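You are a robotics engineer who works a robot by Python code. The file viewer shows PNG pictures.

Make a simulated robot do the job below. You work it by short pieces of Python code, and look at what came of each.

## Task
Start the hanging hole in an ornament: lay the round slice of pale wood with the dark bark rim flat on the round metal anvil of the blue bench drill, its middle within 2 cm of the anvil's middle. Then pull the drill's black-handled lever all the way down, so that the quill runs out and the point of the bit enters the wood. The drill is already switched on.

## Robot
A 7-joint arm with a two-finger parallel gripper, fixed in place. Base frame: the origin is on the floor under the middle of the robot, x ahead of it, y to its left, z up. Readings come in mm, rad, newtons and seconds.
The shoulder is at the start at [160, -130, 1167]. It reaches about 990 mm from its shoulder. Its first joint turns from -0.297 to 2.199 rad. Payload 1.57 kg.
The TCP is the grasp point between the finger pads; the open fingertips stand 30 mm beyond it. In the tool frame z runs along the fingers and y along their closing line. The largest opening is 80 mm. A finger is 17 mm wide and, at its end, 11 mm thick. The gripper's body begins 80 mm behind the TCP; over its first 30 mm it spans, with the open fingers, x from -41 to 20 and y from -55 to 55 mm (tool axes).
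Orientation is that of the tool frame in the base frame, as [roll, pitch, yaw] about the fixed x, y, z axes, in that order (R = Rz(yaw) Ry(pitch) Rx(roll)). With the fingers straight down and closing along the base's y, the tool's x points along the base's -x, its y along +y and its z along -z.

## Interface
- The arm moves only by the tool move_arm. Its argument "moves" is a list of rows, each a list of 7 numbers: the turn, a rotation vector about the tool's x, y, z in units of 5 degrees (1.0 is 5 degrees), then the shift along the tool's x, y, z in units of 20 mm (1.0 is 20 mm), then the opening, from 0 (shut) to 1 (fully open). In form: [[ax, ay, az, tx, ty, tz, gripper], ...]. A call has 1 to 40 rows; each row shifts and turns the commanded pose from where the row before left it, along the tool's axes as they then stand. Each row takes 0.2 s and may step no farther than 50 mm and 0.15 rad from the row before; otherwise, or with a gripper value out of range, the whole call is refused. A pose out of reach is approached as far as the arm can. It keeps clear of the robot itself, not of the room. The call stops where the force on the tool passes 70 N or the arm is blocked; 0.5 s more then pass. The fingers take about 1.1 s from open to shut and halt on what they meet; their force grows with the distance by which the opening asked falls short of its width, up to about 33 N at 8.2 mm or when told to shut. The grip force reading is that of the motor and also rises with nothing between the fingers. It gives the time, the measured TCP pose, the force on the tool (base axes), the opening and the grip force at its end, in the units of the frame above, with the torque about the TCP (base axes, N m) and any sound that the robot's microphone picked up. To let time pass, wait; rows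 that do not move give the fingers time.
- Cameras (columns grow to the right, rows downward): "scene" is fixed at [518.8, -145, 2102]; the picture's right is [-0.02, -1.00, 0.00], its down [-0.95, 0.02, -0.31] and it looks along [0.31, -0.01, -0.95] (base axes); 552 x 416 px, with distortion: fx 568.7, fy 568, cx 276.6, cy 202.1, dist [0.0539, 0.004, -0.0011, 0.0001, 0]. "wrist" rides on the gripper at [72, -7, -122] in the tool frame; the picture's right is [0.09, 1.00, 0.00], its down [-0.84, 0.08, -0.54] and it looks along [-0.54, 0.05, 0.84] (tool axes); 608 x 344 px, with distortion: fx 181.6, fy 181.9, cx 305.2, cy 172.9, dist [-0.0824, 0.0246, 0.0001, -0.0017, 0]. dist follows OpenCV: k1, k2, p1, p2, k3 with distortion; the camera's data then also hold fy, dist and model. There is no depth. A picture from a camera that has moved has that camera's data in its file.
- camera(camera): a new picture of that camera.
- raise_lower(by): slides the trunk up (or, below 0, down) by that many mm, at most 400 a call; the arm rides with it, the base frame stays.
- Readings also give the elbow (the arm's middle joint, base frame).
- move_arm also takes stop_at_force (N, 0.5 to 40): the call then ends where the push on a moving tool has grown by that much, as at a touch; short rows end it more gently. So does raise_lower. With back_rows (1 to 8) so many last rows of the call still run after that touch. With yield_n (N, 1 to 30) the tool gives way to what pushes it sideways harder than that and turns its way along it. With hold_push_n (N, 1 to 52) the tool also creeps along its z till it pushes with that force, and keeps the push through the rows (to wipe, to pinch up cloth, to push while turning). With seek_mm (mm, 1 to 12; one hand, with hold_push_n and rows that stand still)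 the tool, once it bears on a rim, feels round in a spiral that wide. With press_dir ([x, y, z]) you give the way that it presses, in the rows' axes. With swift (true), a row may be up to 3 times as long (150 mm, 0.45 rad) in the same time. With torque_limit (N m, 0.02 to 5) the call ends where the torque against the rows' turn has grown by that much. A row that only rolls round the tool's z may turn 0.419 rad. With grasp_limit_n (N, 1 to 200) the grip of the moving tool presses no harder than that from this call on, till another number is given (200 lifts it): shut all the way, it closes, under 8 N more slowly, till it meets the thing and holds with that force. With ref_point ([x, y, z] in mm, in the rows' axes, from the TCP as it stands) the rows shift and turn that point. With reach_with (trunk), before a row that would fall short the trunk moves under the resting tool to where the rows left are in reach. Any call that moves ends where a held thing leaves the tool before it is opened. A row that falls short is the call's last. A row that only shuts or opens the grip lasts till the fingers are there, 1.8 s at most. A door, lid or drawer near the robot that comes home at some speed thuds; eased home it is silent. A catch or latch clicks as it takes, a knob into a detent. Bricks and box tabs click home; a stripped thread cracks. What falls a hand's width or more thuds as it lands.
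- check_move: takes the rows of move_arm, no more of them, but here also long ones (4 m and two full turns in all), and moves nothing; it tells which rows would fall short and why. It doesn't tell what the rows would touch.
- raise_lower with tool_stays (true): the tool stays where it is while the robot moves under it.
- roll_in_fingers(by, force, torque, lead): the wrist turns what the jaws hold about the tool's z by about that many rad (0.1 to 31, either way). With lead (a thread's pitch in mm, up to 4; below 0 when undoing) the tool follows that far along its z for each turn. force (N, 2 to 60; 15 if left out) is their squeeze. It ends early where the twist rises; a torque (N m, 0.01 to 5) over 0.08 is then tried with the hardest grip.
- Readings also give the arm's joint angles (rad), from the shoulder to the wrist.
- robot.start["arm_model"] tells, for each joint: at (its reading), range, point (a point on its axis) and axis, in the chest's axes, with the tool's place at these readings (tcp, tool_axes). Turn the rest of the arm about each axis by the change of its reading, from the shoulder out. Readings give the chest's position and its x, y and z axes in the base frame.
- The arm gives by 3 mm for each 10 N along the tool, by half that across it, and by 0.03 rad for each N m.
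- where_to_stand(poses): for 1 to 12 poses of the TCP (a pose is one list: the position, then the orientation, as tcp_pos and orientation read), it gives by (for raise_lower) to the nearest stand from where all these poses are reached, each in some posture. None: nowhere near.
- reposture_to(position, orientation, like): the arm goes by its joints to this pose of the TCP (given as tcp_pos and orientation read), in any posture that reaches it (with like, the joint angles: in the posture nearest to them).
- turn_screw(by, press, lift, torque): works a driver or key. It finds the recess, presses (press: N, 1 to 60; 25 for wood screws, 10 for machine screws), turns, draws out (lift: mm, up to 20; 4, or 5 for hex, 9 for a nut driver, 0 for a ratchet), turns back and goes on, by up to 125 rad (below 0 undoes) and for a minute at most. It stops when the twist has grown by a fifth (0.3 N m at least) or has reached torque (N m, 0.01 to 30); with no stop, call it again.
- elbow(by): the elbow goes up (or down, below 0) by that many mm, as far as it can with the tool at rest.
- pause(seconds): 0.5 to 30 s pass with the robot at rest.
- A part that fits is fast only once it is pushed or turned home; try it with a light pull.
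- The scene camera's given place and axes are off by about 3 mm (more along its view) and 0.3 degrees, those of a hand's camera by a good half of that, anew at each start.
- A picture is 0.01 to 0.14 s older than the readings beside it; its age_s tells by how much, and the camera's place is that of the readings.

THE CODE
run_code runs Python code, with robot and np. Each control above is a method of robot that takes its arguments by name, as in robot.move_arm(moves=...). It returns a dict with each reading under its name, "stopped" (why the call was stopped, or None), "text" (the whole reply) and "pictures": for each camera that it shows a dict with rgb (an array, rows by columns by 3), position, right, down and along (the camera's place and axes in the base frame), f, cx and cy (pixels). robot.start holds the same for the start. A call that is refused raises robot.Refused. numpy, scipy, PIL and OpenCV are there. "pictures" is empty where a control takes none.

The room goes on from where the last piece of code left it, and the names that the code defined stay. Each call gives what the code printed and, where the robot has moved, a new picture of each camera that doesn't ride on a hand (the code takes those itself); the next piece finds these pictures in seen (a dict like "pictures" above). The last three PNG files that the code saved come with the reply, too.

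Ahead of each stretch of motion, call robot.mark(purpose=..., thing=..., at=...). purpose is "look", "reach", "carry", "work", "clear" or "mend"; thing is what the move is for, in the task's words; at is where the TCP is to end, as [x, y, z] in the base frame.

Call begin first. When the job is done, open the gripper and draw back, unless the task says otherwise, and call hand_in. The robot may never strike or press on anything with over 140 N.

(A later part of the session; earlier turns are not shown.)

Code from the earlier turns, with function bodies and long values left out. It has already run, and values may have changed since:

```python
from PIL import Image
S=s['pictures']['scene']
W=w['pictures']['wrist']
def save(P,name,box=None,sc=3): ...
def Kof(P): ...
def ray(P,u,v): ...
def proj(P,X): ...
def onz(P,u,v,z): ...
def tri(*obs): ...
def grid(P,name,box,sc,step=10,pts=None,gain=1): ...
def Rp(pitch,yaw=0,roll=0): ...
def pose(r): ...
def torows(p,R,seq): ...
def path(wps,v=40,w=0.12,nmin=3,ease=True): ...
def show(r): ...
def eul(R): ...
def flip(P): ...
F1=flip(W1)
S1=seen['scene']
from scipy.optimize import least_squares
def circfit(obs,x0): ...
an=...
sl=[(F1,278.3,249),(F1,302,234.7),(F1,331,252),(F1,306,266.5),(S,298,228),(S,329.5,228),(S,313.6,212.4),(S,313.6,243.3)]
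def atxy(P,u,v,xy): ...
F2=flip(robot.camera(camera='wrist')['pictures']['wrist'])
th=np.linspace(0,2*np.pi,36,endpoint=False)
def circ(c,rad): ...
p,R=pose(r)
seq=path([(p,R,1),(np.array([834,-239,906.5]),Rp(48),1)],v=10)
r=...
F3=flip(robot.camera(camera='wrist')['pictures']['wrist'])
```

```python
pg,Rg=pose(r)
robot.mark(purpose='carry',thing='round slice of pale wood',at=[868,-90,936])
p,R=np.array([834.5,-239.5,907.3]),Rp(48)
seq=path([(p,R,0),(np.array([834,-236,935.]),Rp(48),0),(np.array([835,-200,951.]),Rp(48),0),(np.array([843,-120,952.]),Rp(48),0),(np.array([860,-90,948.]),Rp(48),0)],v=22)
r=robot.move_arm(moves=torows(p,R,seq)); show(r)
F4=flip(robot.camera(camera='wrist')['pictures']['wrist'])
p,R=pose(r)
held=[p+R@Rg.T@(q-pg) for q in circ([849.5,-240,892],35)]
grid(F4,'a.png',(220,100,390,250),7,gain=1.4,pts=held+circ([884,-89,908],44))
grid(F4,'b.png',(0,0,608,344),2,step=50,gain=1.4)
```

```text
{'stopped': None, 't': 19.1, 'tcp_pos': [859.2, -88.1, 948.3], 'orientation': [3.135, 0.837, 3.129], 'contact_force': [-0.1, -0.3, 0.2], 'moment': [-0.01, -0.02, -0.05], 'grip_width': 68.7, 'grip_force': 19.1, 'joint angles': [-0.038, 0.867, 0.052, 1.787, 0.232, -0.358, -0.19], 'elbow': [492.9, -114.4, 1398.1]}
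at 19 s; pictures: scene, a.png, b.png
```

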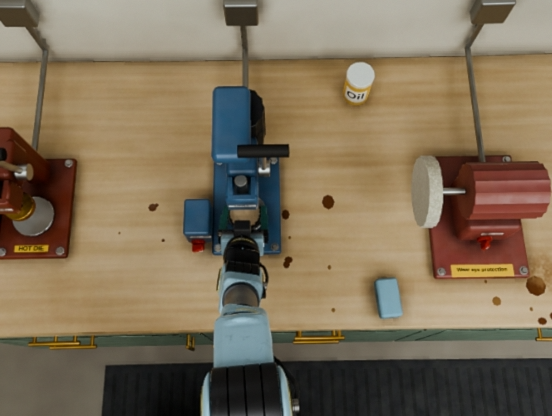

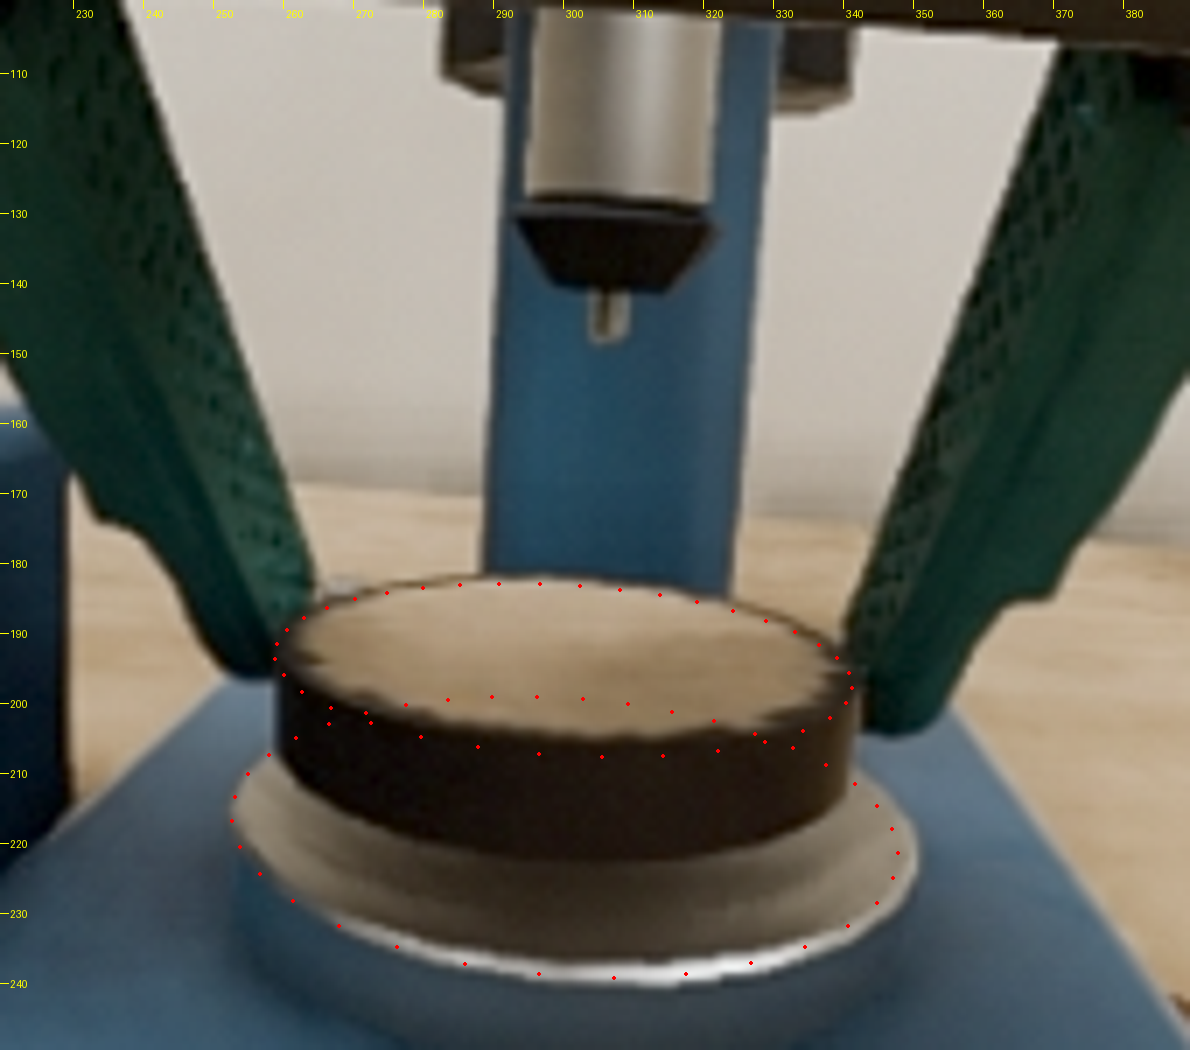

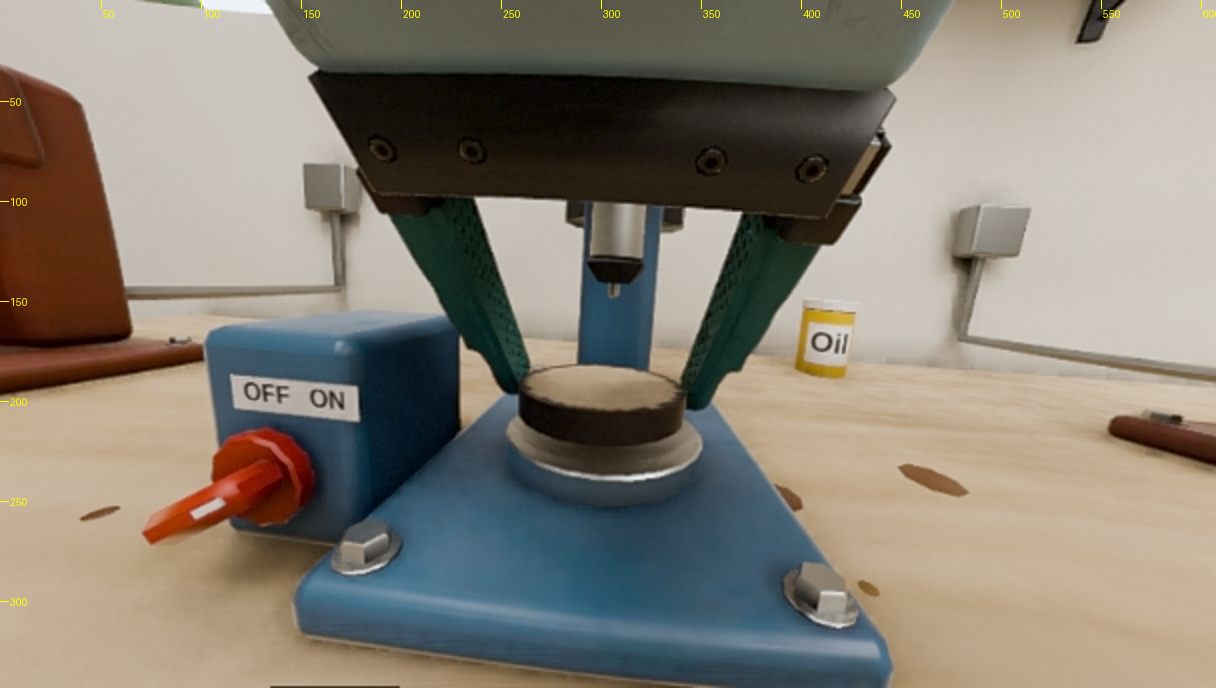

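```python
p,R=np.array([859.5,-89,948.2]),Rp(48)
seq=[(np.array(q,float),R,0) for q in [(863,-89.5,946),(866.5,-90,943),(868.5,-90,940),(868.5,-90,938),(868.5,-90,936.5),(868.5,-90,935.3),(868.5,-90,934.1),(868.5,-90,933)]]
r=robot.move_arm(moves=torows(p,R,seq),stop_at_force=3); show(r)
F5=flip(robot.camera(camera='wrist')['pictures']['wrist'])
grid(F5,'a.png',(220,100,390,250),7,gain=1.4,pts=circ([883.5,-90.3,908],45)+circ([883.5,-90.3,921],35))
```

```text
{'stopped': "stopped in row 8: the force on the tool changed by as much as was asked; the commanded pose now lies on the row's line, as far along as the tool got", 't': 23.4, 'tcp_pos': [869.8, -91.2, 937.3], 'orientation': [3.13, 0.834, 3.129], 'contact_force': [0.6, 0.2, 1.0], 'moment': [0.02, -0.02, -0.04], 'grip_width': 68.7, 'grip_force': 18.6, 'joint angles': [-0.033, 0.904, 0.054, 1.747, 0.227, -0.354, -0.19], 'elbow': [502.3, -117.9, 1383.1]}
at 24 s; pictures: scene, a.png
```

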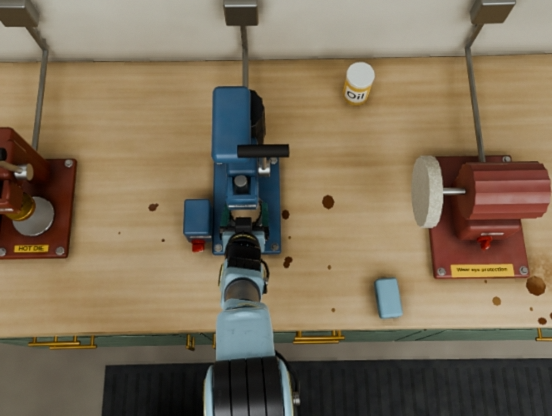

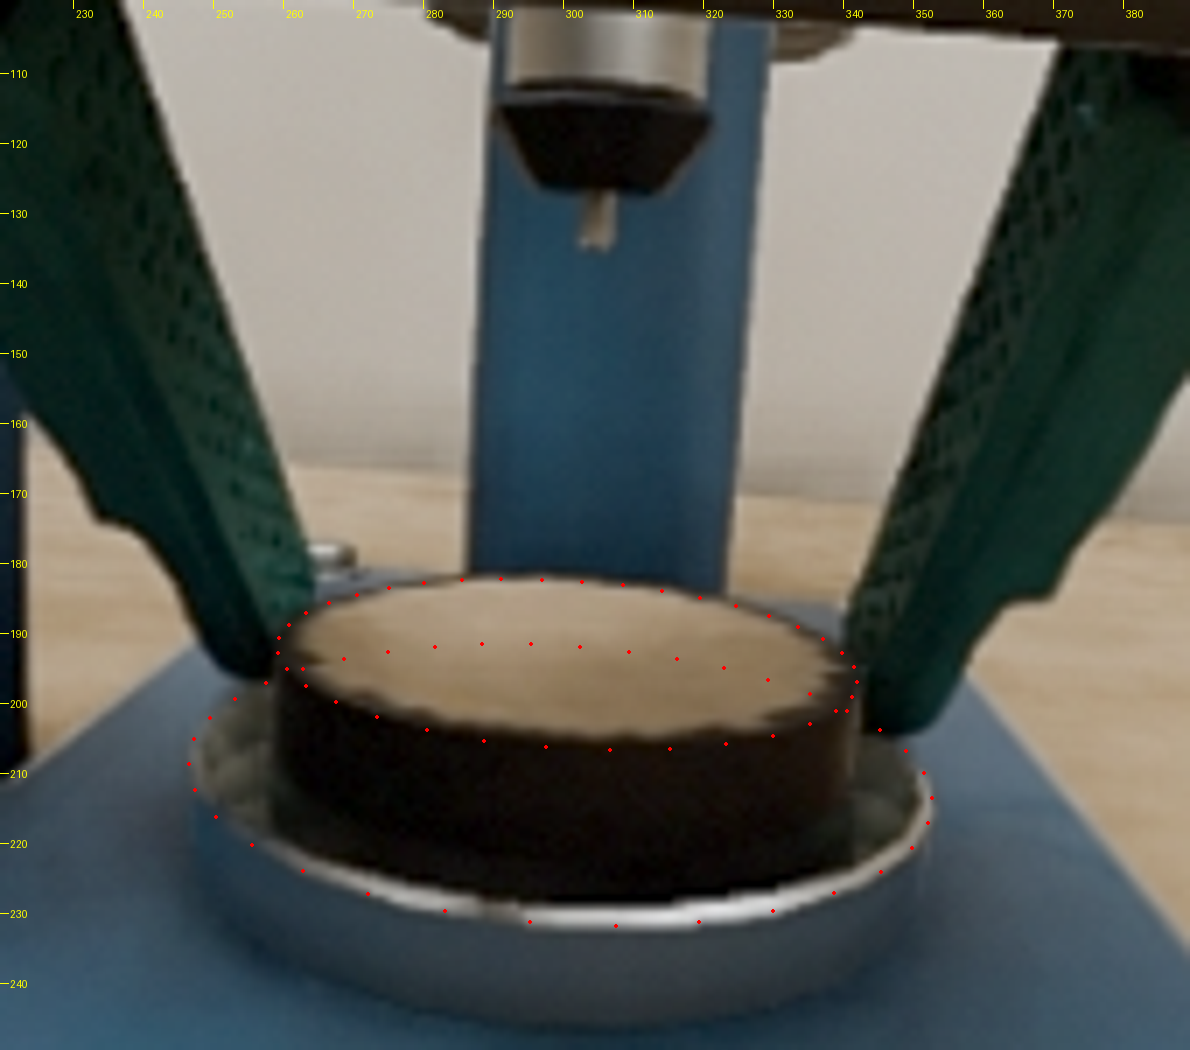

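```python
p,R=pose(r)
wps=[(p,R,1),(np.array([825,-92,948.]),Rp(48),1),(np.array([785,-105,1000.]),Rp(47,0,-8),1),(np.array([772,-145,1170.]),Rp(38,0,-60),.8),(np.array([795,-158,1285.]),Rp(31,0,-87),.7),(np.array([843,-158,1314.]),Rp(30,0,-90),.7)]
seq=path(wps,v=36)
rowsA=torows(p,R,seq); print(len(rowsA))
hub=np.array([918,-158,1070.]);L=178
def arc(t,hub=hub,L=L): return hub+L*np.array([-np.sin(np.radians(t)),0,np.cos(np.radians(t))])
for k in (1,.8):
    s2=seq+[(arc(t),Rp(30+k*(t-11),0,-90),.7) for t in range(11,132,10)]
    print(k,len(seq),robot.check_move(moves=torows(p,R,s2))['text'])
for q,Q,g in seq:
    pts=np.array([q+Q@[x,y,z] for x,y,z in [(sx*8.5,sy*51,30) for sx in(1,-1) for sy in (1,-1)]+[(-41,55,-80),(-41,-55,-80)]])
    print(q.round(),pts[pts[:,0].argmax()].round())
```

```text
19
1 19 every row is in reach
0.8 19 every row is in reach
[857. -91. 938.] [885. -40. 925.]
[833. -92. 944.] [861. -41. 931.]
[806. -95. 963.] [ 836. -146.  951.]
[ 787. -103.  994.] [ 819. -153.  984.]
[ 782. -110. 1018.] [ 818. -157. 1011.]
[ 779. -115. 1040.] [ 819. -160. 1036.]
[ 777. -121. 1061.] [ 820. -162. 1060.]
[ 775. -126. 1081.] [ 821. -164. 1082.]
[ 774. -131. 1101.] [ 823. -165. 1104.]
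[ 773. -136. 1121.] [ 825. -165. 1125.]
[ 772. -140. 1142.] [ 827. -165. 1148.]
[ 772. -144. 1165.] [ 828. -163. 1171.]
[ 773. -148. 1191.] [ 831. -162. 1197.]
[ 776. -152. 1220.] [ 836. -160. 1225.]
[ 783. -156. 1249.] [ 842. -158. 1253.]
[ 791. -158. 1276.] [ 851. -154. 1277.]
[ 807. -158. 1297.] [ 866. -151. 1297.]
[ 831. -158. 1309.] [ 890. -150. 1309.]
[ 843. -158. 1314.] [ 902. -166. 1314.]
at 26 s; pictures: scene
```

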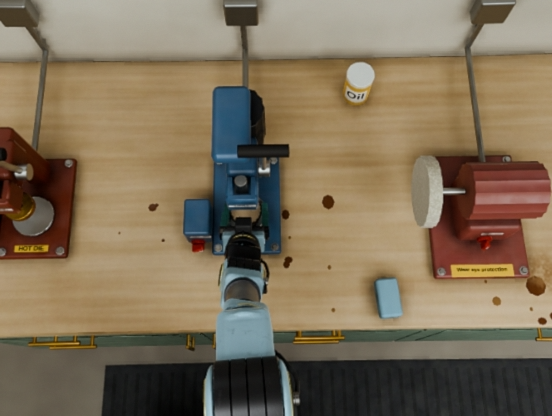

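```python
robot.mark(purpose='clear',thing='round slice of pale wood',at=[800,-97,966])
p,R=pose(r); R=Rp(48)
r=robot.move_arm(moves=[[0,0,0,0,0,0,1]]); show(r)
seq=[(np.array(q,float),R,1) for q in [(863,-91,940),(846,-92,945),(822,-94,953),(800,-97,966)]]
r=robot.move_arm(moves=torows(p,R,seq)); show(r)
F6=flip(robot.camera(camera='wrist')['pictures']['wrist'])
grid(F6,'a.png',(220,100,390,250),6,gain=1.4,pts=circ([883.5,-90.3,908],45)+circ([883.5,-90.3,921],35))
if not r['stopped']:
    robot.mark(purpose='reach',thing="drill's black-handled lever",at=[885,-158,1245])
    p,R=pose(r)
    wps=[(p,R,1),(np.array([780,-110,1020.]),Rp(46,0,-14),1),(np.array([774,-145,1170.]),Rp(38,0,-58),.8),(np.array([795,-158,1280.]),Rp(31,0,-85),.7),(np.array([845,-158,1310.]),Rp(30,0,-90),.7)]
    r=robot.move_arm(moves=torows(p,R,path(wps,v=36))); show(r)
    W7=robot.camera(camera='wrist')['pictures']['wrist']
    grid(W7,'b.png',(0,0,608,344),2,step=50,gain=1.4,pts=[[885,-175,1245],[885,-134,1245],[885,-93,1245],[918,-143,1070]])
```

```text
{'stopped': None, 't': 26.5, 'tcp_pos': [869.8, -91.4, 937.4], 'orientation': [3.133, 0.834, 3.13], 'contact_force': [-0.3, 0.0, 0.7], 'moment': [0.01, 0.02, 0.04], 'grip_width': 80.0, 'grip_force': 0.2, 'joint angles': [-0.033, 0.904, 0.054, 1.747, 0.225, -0.353, -0.192], 'elbow': [502.3, -117.9, 1383.1]}
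{'stopped': None, 't': 27.9, 'tcp_pos': [802.3, -95.4, 965.0], 'orientation': [3.133, 0.834, 3.13], 'contact_force': [0.0, 0.0, -0.3], 'moment': [-0.02, -0.02, 0.02], 'grip_width': 80.0, 'grip_force': 0.0, 'joint angles': [0.0, 0.757, 0.087, 2.002, 0.195, -0.461, -0.168], 'elbow': [465.8, -127.8, 1432.4]}
{'stopped': None, 't': 32.0, 'tcp_pos': [840.6, -159.0, 1311.2], 'orientation': [-2.615, -0.003, -1.573], 'contact_force': [-0.6, -0.9, 0.0], 'moment': [0.01, -0.01, 0.01], 'grip_width': 56.5, 'grip_force': 0.0, 'joint angles': [0.38, 0.485, 0.527, 1.255, -0.316, 0.939, -1.419], 'elbow': [368.8, -193.3, 1508.2]}
at 32 s; pictures: scene, a.png, b.png
```

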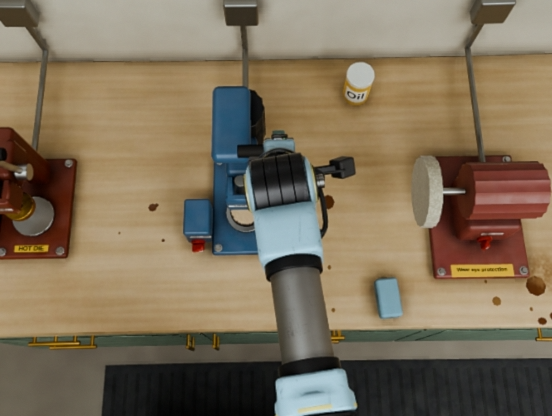

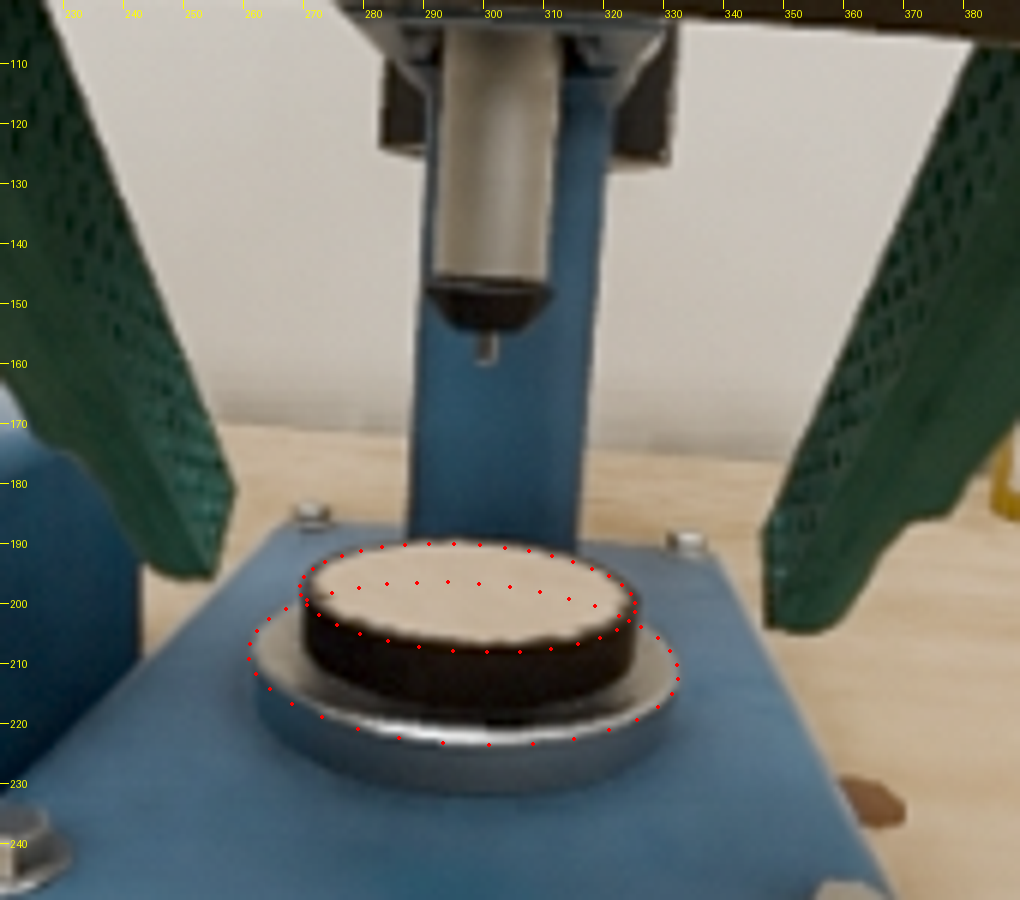

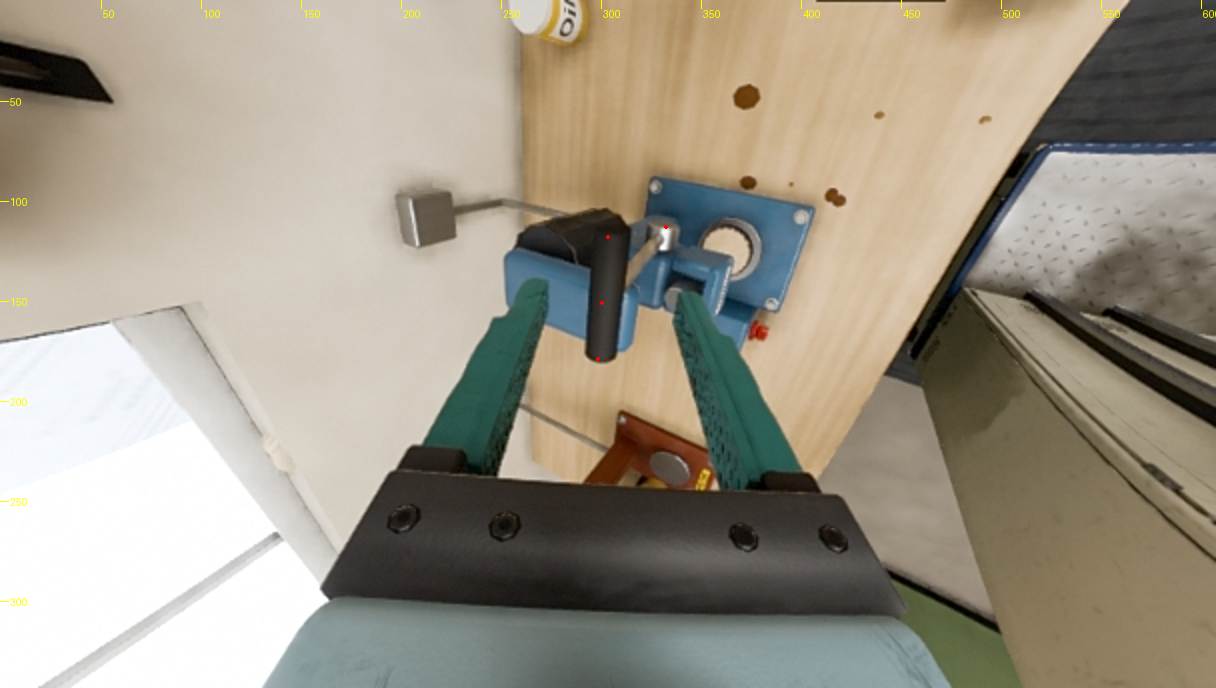

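```python
def ycirc(c,rad,n=24): return [np.array(c)+[rad*np.cos(t),0,rad*np.sin(t)] for t in np.linspace(0,2*np.pi,n,endpoint=False)]
pts=ycirc([883,-177,1245],10)+ycirc([883,-95,1245],10)+ycirc([918,-144,1070],16)+ycirc([918,-122,1070],16)
grid(W7,'a.png',(270,90,370,195),10,gain=2.2,pts=pts)
grid(S,'b.png',(225,130,300,190),12,gain=1.6,pts=[q+[0,3.3,0] for q in pts])
grid(F1,'c.png',(225,90,275,135),14,gain=1.6,pts=pts)
```

```text
at 32 s; pictures: a.png, b.png, c.png
```

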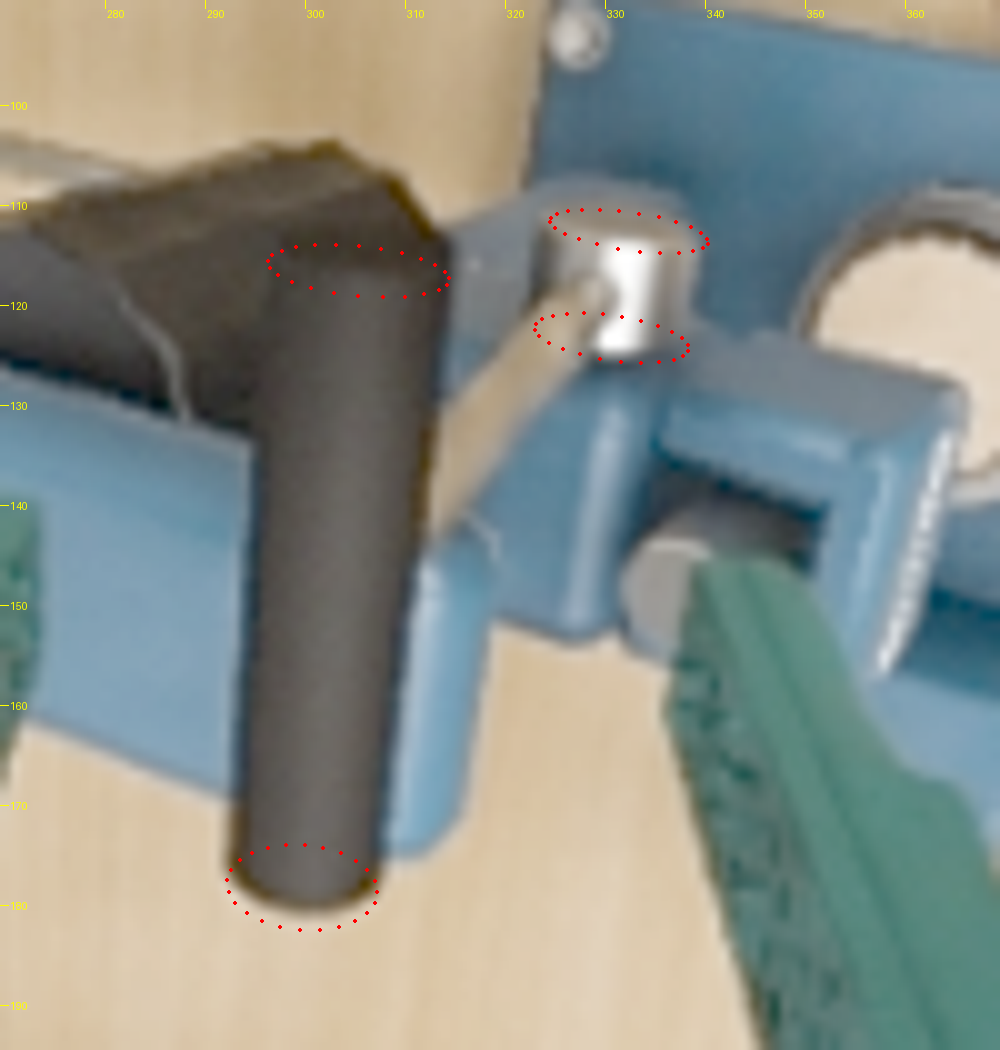

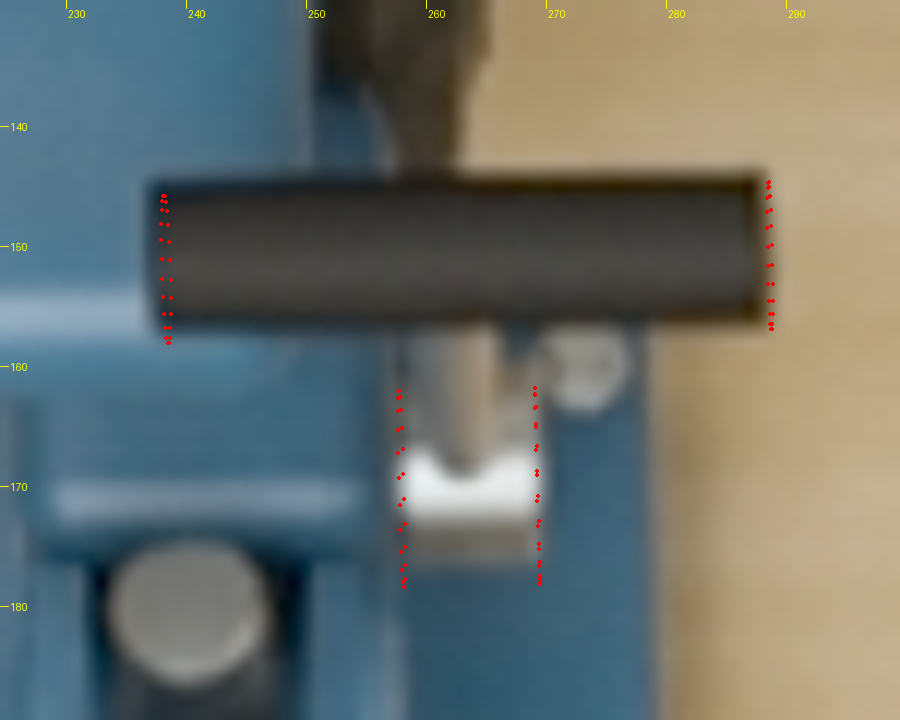

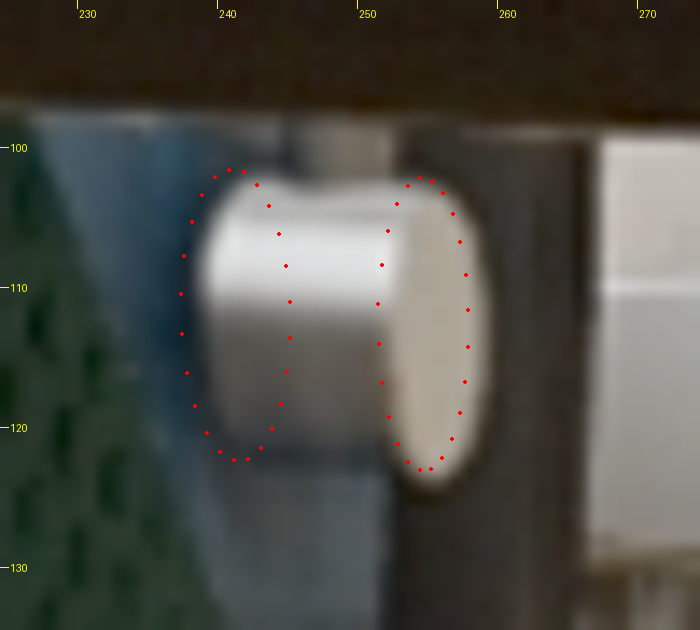

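```python
p,R=pose(r)
robot.mark(purpose='reach',thing="drill's black-handled lever",at=[883,-160,1246])
seq=path([(p,R,.7),(np.array([883,-160,1246.]),Rp(30,0,-90),.55)],v=22)
r=robot.move_arm(moves=torows(p,R,seq)); show(r)
W8=robot.camera(camera='wrist')['pictures']['wrist']
grid(W8,'a.png',(220,90,400,260),5,gain=1.8,pts=ycirc([883,-179,1246],10)+ycirc([920.5,-145,1069.5],16))
if not r['stopped'] and np.linalg.norm(r['contact_force'])<3 and np.linalg.norm(pose(r)[0]-[883,-160,1246])<5:
    r=robot.move_arm(moves=[[0,0,0,0,0,0,0]],grasp_limit_n=200); show(r)
    W9=robot.camera(camera='wrist')['pictures']['wrist']
    grid(W9,'b.png',(220,90,400,260),5,gain=1.8,pts=ycirc([883,-179,1246],10)+ycirc([920.5,-145,1069.5],16))
```

```text
{'stopped': None, 't': 33.8, 'tcp_pos': [883.7, -160.2, 1244.9], 'orientation': [-2.621, 0.0, -1.573], 'contact_force': [0.0, 0.1, 0.4], 'moment': [0.0, 0.02, 0.01], 'grip_width': 43.6, 'grip_force': 0.1, 'joint angles': [0.326, 0.621, 0.487, 1.21, -0.374, 0.859, -1.389], 'elbow': [415.8, -197.2, 1474.1]}
{'stopped': None, 't': 35.0, 'tcp_pos': [882.2, -159.0, 1244.2], 'orientation': [-2.623, -0.001, -1.573], 'contact_force': [-5.4, -0.3, -0.4], 'moment': [-0.01, 0.0, 0.01], 'grip_width': 20.0, 'grip_force': 33.1, 'joint angles': [0.328, 0.62, 0.489, 1.215, -0.374, 0.86, -1.389], 'elbow': [411.8, -197.4, 1473.5]}
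at 35 s; pictures: scene, a.png, b.png
```

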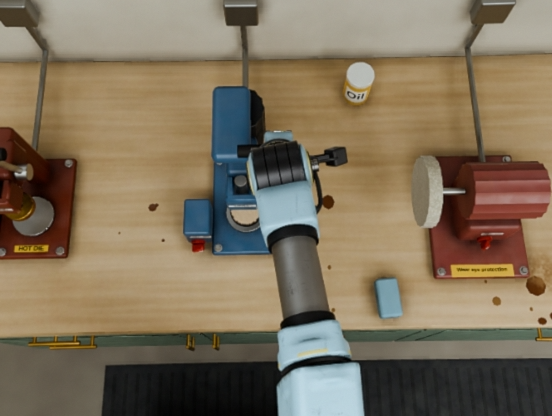

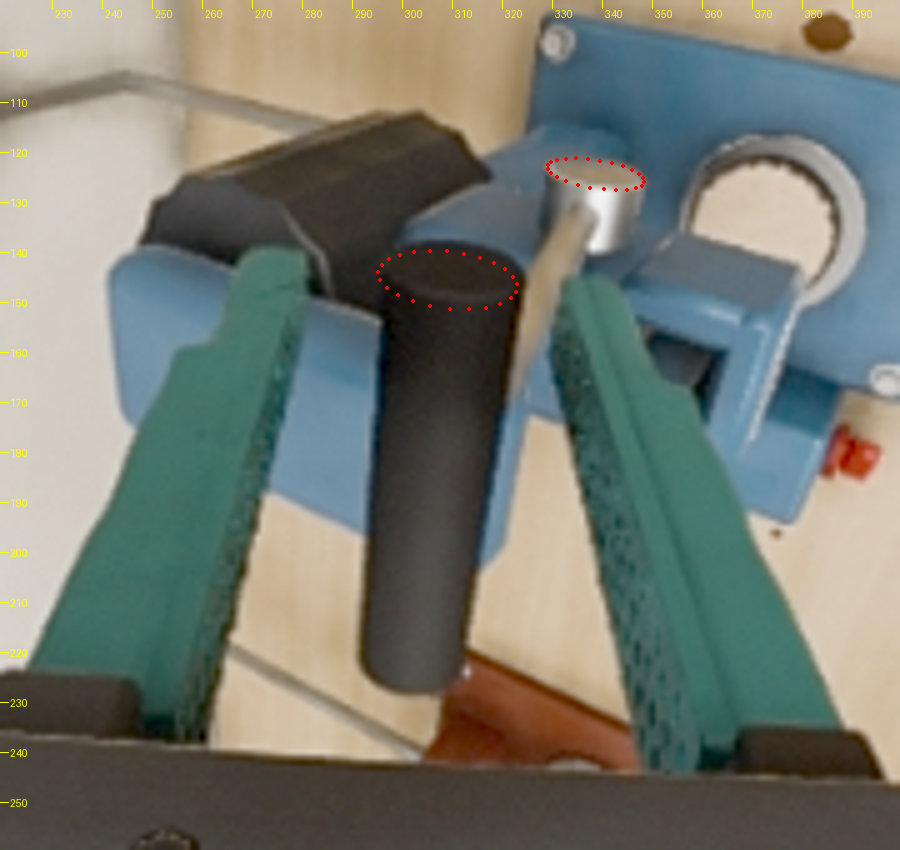

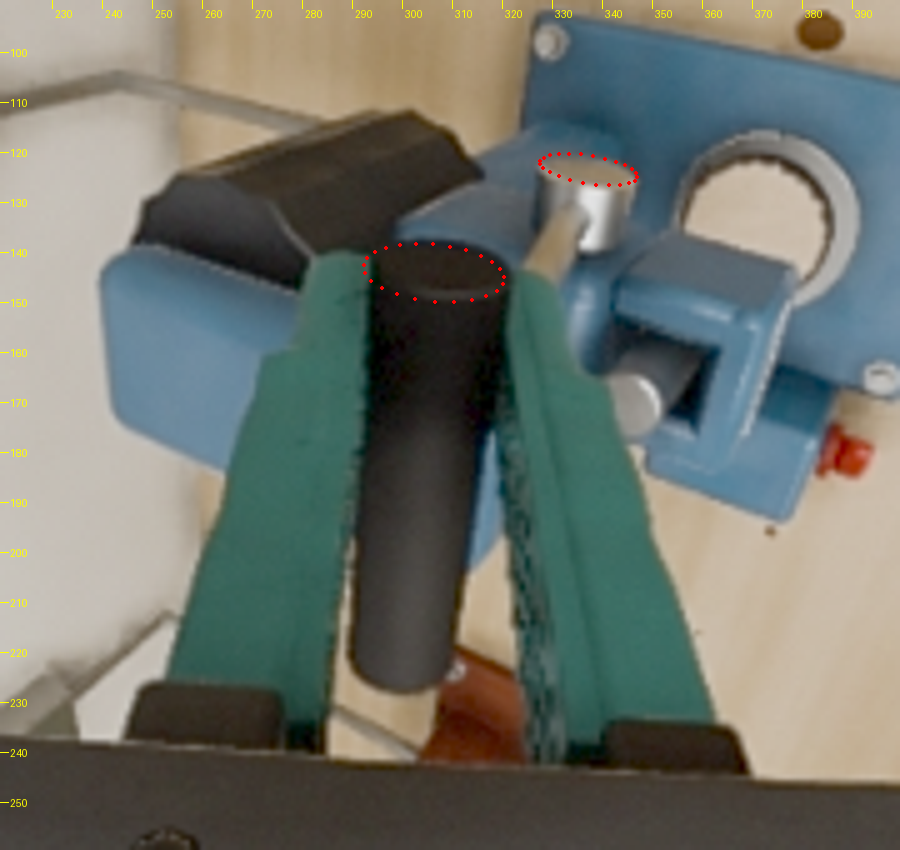

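```python
hub=np.array([920,-159.5,1069.5]); pc=np.array([883.7,-160,1244.9])
L=np.hypot(*(pc-hub)[[0,2]]); t0=np.degrees(np.arctan2(hub[0]-pc[0],pc[2]-hub[2])); print(L,t0)
def AP(t): return (arc(t,hub,L),Rp(30+(t-t0),0,-90),0)
robot.mark(purpose='work',thing="drill's black-handled lever",at=[float(x) for x in AP(55)[0].round()])
ts=[14,18,23,29,35,41,47,52,55]
r=robot.move_arm(moves=torows(pc,Rp(30,0,-90),[AP(t) for t in ts])); show(r)
def rep(r,t):
    p,_=pose(r); d=p-hub; a=np.arctan2(-d[0],d[2]); F=np.array(r['contact_force'])
    print('cmd',t,'angle',np.degrees(a).round(1),'radius',np.hypot(d[0],d[2]).round(1),'Frad',(F@[-np.sin(a),0,np.cos(a)]).round(1),'Fresist',(F@[np.cos(a),0,np.sin(a)]).round(1), [l for l in r['text'].split('\n') if 'sound' in l or 'hear' in l])
rep(r,55)
W10=robot.camera(camera='wrist')['pictures']['wrist']
grid(W10,'a.png',(0,0,608,344),2,step=50,gain=1.4)
grid(W10,'b.png',(310,80,430,190),8,gain=1.6,pts=[[883,-90,z] for z in (969,960,950,940,930,921)]+ycirc([920.5,-145,1069.5],16))
```

```text
179.1168612945192 11.692609642567518
{'stopped': None, 't': 37.5, 'tcp_pos': [773.0, -159.6, 1174.8], 'orientation': [-1.848, 0.0, -1.573], 'contact_force': [2.3, -1.1, 1.9], 'moment': [0.0, -0.3, 0.03], 'grip_width': 19.8, 'grip_force': 33.4, 'joint angles': [-0.023, 0.38, -0.112, 2.241, -0.124, -0.777, -1.463], 'elbow': [344.7, -129.0, 1525.4]}
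cmd 55 angle 54.4 radius 180.8 Frad -0.8 Fresist 2.9 []
at 38 s; pictures: scene, a.png, b.png
```

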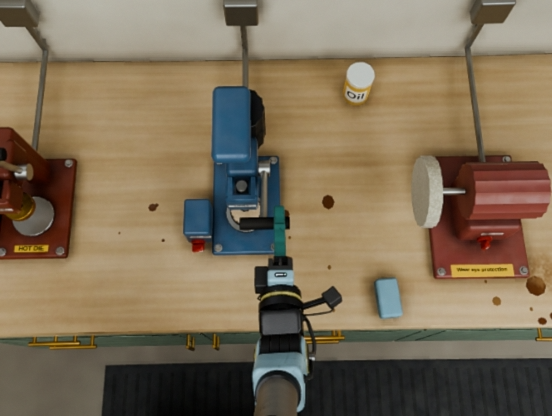

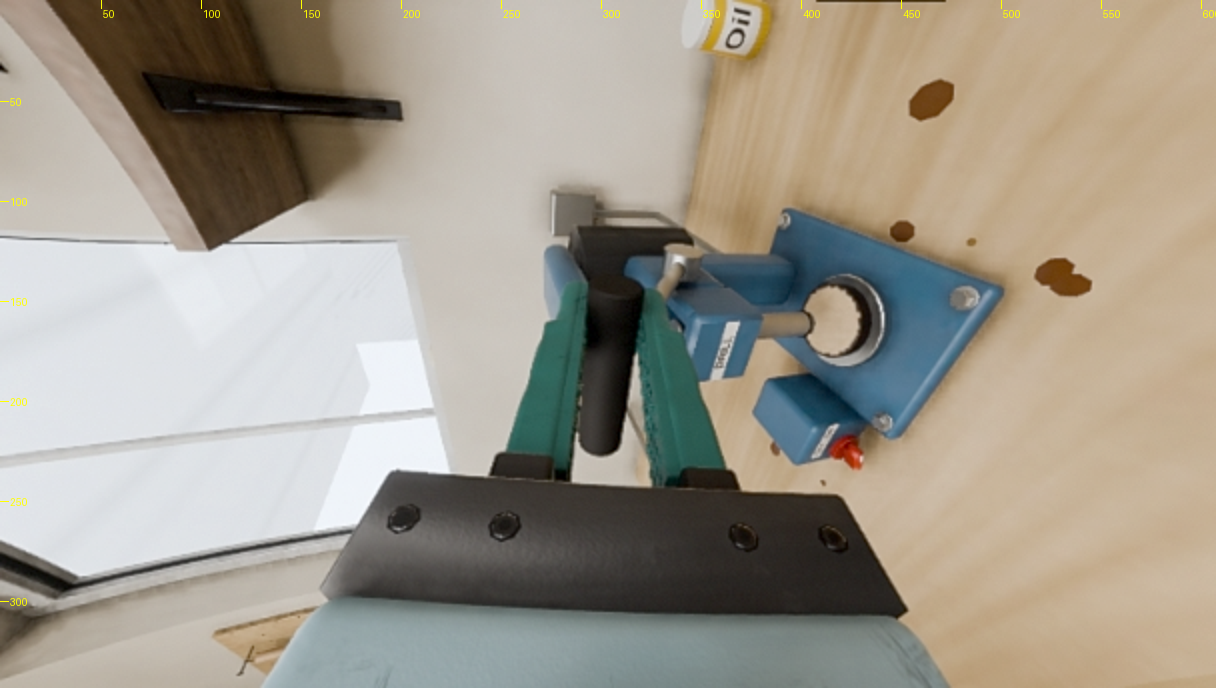

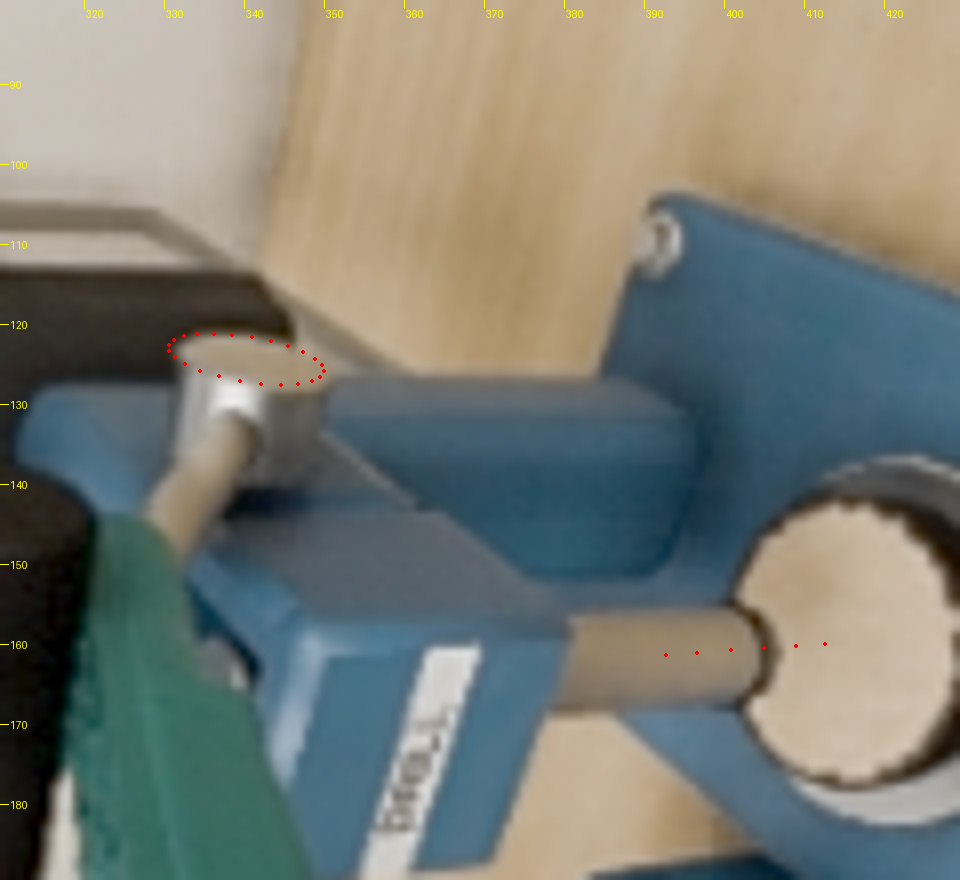

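```python
robot.mark(purpose='work',thing="drill's black-handled lever",at=[float(x) for x in AP(80)[0].round()])
ts=list(np.arange(56.5,72,1.5))+list(np.arange(72.5,97,1.0))
r=robot.move_arm(moves=torows(*AP(55)[:2],[AP(t) for t in ts]),stop_at_force=18); print(r['text']); print(ts)
rep(r,None)
W11=robot.camera(camera='wrist')['pictures']['wrist']
grid(W11,'a.png',(0,0,608,344),2,step=50,gain=1.4)
grid(W11,'b.png',(360,110,480,220),8,gain=1.6,pts=[[883,-90,z] for z in (950,940,930,921)])
```

```text
t: 43.8
tcp_pos: [739.8, -159.9, 1089.2]
orientation: [-1.303, -0.002, -1.574]
contact_force: [-1.3, -0.8, 5.2]
moment: [0.05, -0.12, -0.04]
grip_width: 19.7
grip_force: 33.3
joint angles: [0.0, 0.897, -0.086, 2.285, -0.031, -1.88, -1.503]
elbow: [497.4, -133.5, 1390.2]
joints allow a turn about the tool's z of: [5.76, -1.745]
trunk travel left (down, up): [-743.0, 47.0]
chest position: [158.7, -0.3, 1166.6]
chest axes: [[1.0, 0.0, -0.0003], [0.0, 1.0, -0.0002], [0.0003, 0.0002, 1.0]]
heard: thud
stopped in row 27: the force on the tool changed by as much as was asked; the commanded pose now lies on the row's line, as far along as the tool got
[np.float64(56.5), np.float64(58.0), np.float64(59.5), np.float64(61.0), np.float64(62.5), np.float64(64.0), np.float64(65.5), np.float64(67.0), np.float64(68.5), np.float64(70.0), np.float64(71.5), np.float64(72.5), np.float64(73.5), np.float64(74.5), np.float64(75.5), np.float64(76.5), np.float64(77.5), np.float64(78.5), np.float64(79.5), np.float64(80.5), np.float64(81.5), np.float64(82.5), np.float64(83.5), np.float64(84.5), np.float64(85.5), np.float64(86.5), np.float64(87.5), np.float64(88.5), np.float64(89.5), np.float64(90.5), np.float64(91.5), np.float64(92.5), np.float64(93.5), np.float64(94.5), np.float64(95.5), np.float64(96.5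)]
cmd None angle 83.8 radius 181.3 Frad 1.9 Fresist 5.0 ['heard: thud']
at 44 s; pictures: scene, a.png, b.png
```

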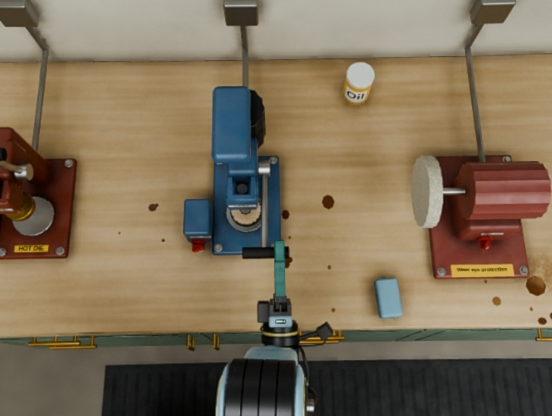

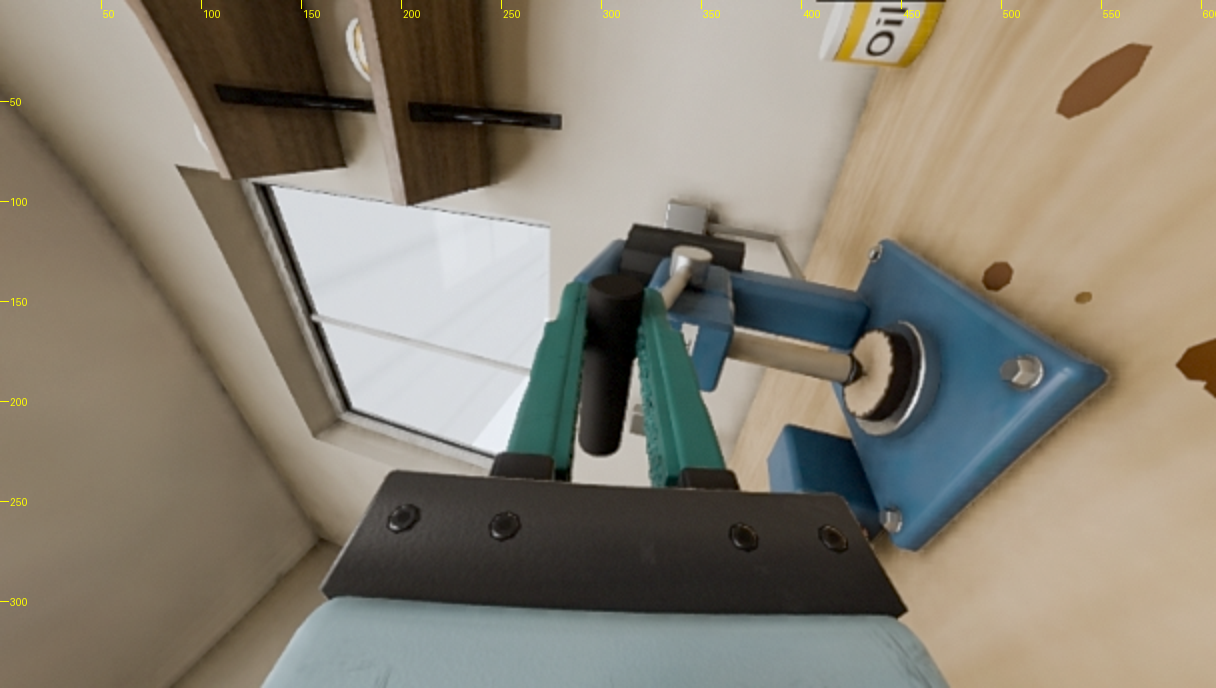

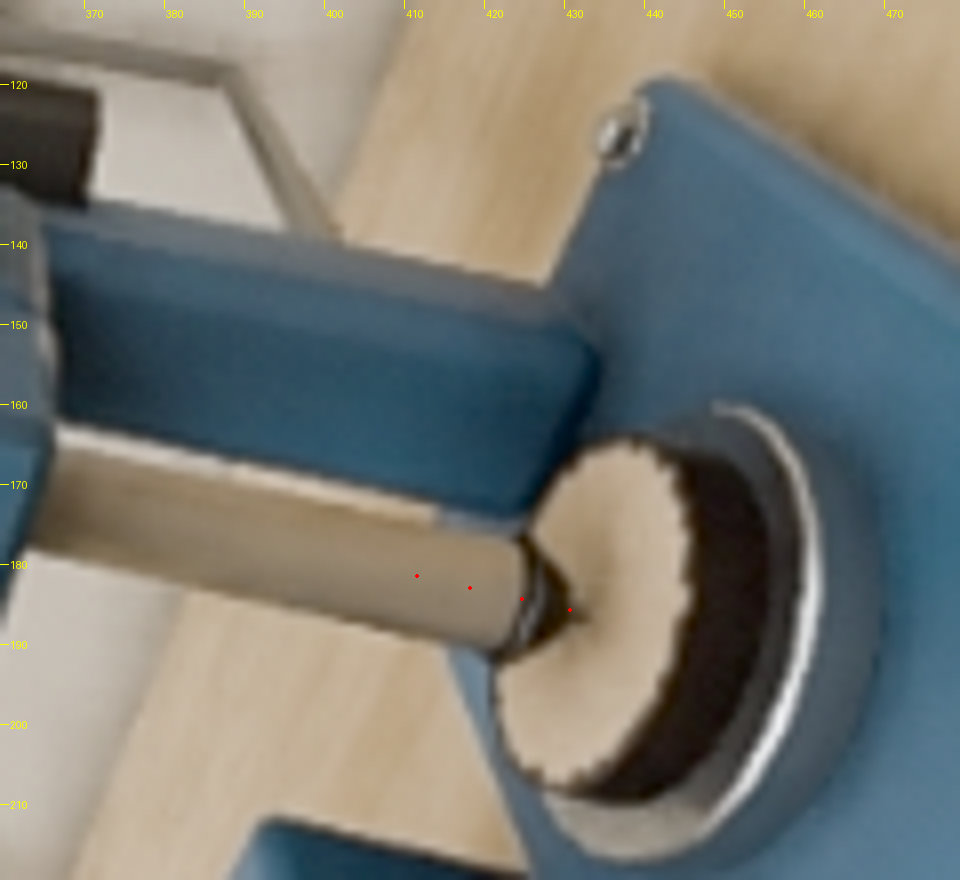

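```python
print(tri((F5,304.7,135.2),(F1,210.2,177),(F2,177.5,121),(F6,300.4,160.3)))
for v in (135.2,126.5,114.5): print(atxy(F5,305,v,(883,-90.5)))
print(atxy(W11,432.5,186.5,(883,-90.5)))
sl=[(W11,438,164),(W11,431,209.3),(W11,421,196),(W11,446.7,180),(W11,426,174),(W11,441,201)]
print([onz(P,u,v,921).round(1) for P,u,v in sl])
Wn=robot.camera(camera='wrist')['pictures']['wrist']
def rot90(P):
    return P
c=[881.5,-90]
pts=circ(c+[920.5],35)+circ(c+[908],45)+circ(c+[935.5],12)[::3]
grid(Wn,'a.png',(405,155,470,220),14,gain=1.8,pts=pts)
Image.open('a.png').rotate(-80,Image.BICUBIC).save('a.png')
grid(Wn,'b.png',(405,155,470,220),14,gain=1.8)
Image.open('b.png').rotate(-80,Image.BICUBIC).save('b.png')
```

```text
(array([878.9, -91.1, 969.3]), [array([ 0.3, -0.5]), array([-0.4,  0.3]), array([0.6, 0.2]), array([-0.2, -0.2])])
[883. -91. 969.]
[883.  -90.5 976. ]
[883.  -89.9 985.4]
[882.5 -89.6 918.3]
[array([ 894.6, -122.3,  921. ]), array([851.1, -69.7, 921. ]), array([893.5, -61.4, 921. ]), array([ 855.6, -118.5,  921. ]), array([913.3, -93.2, 921. ]), array([842.1, -93. , 921. ])]
at 46 s; pictures: a.png, b.png
```

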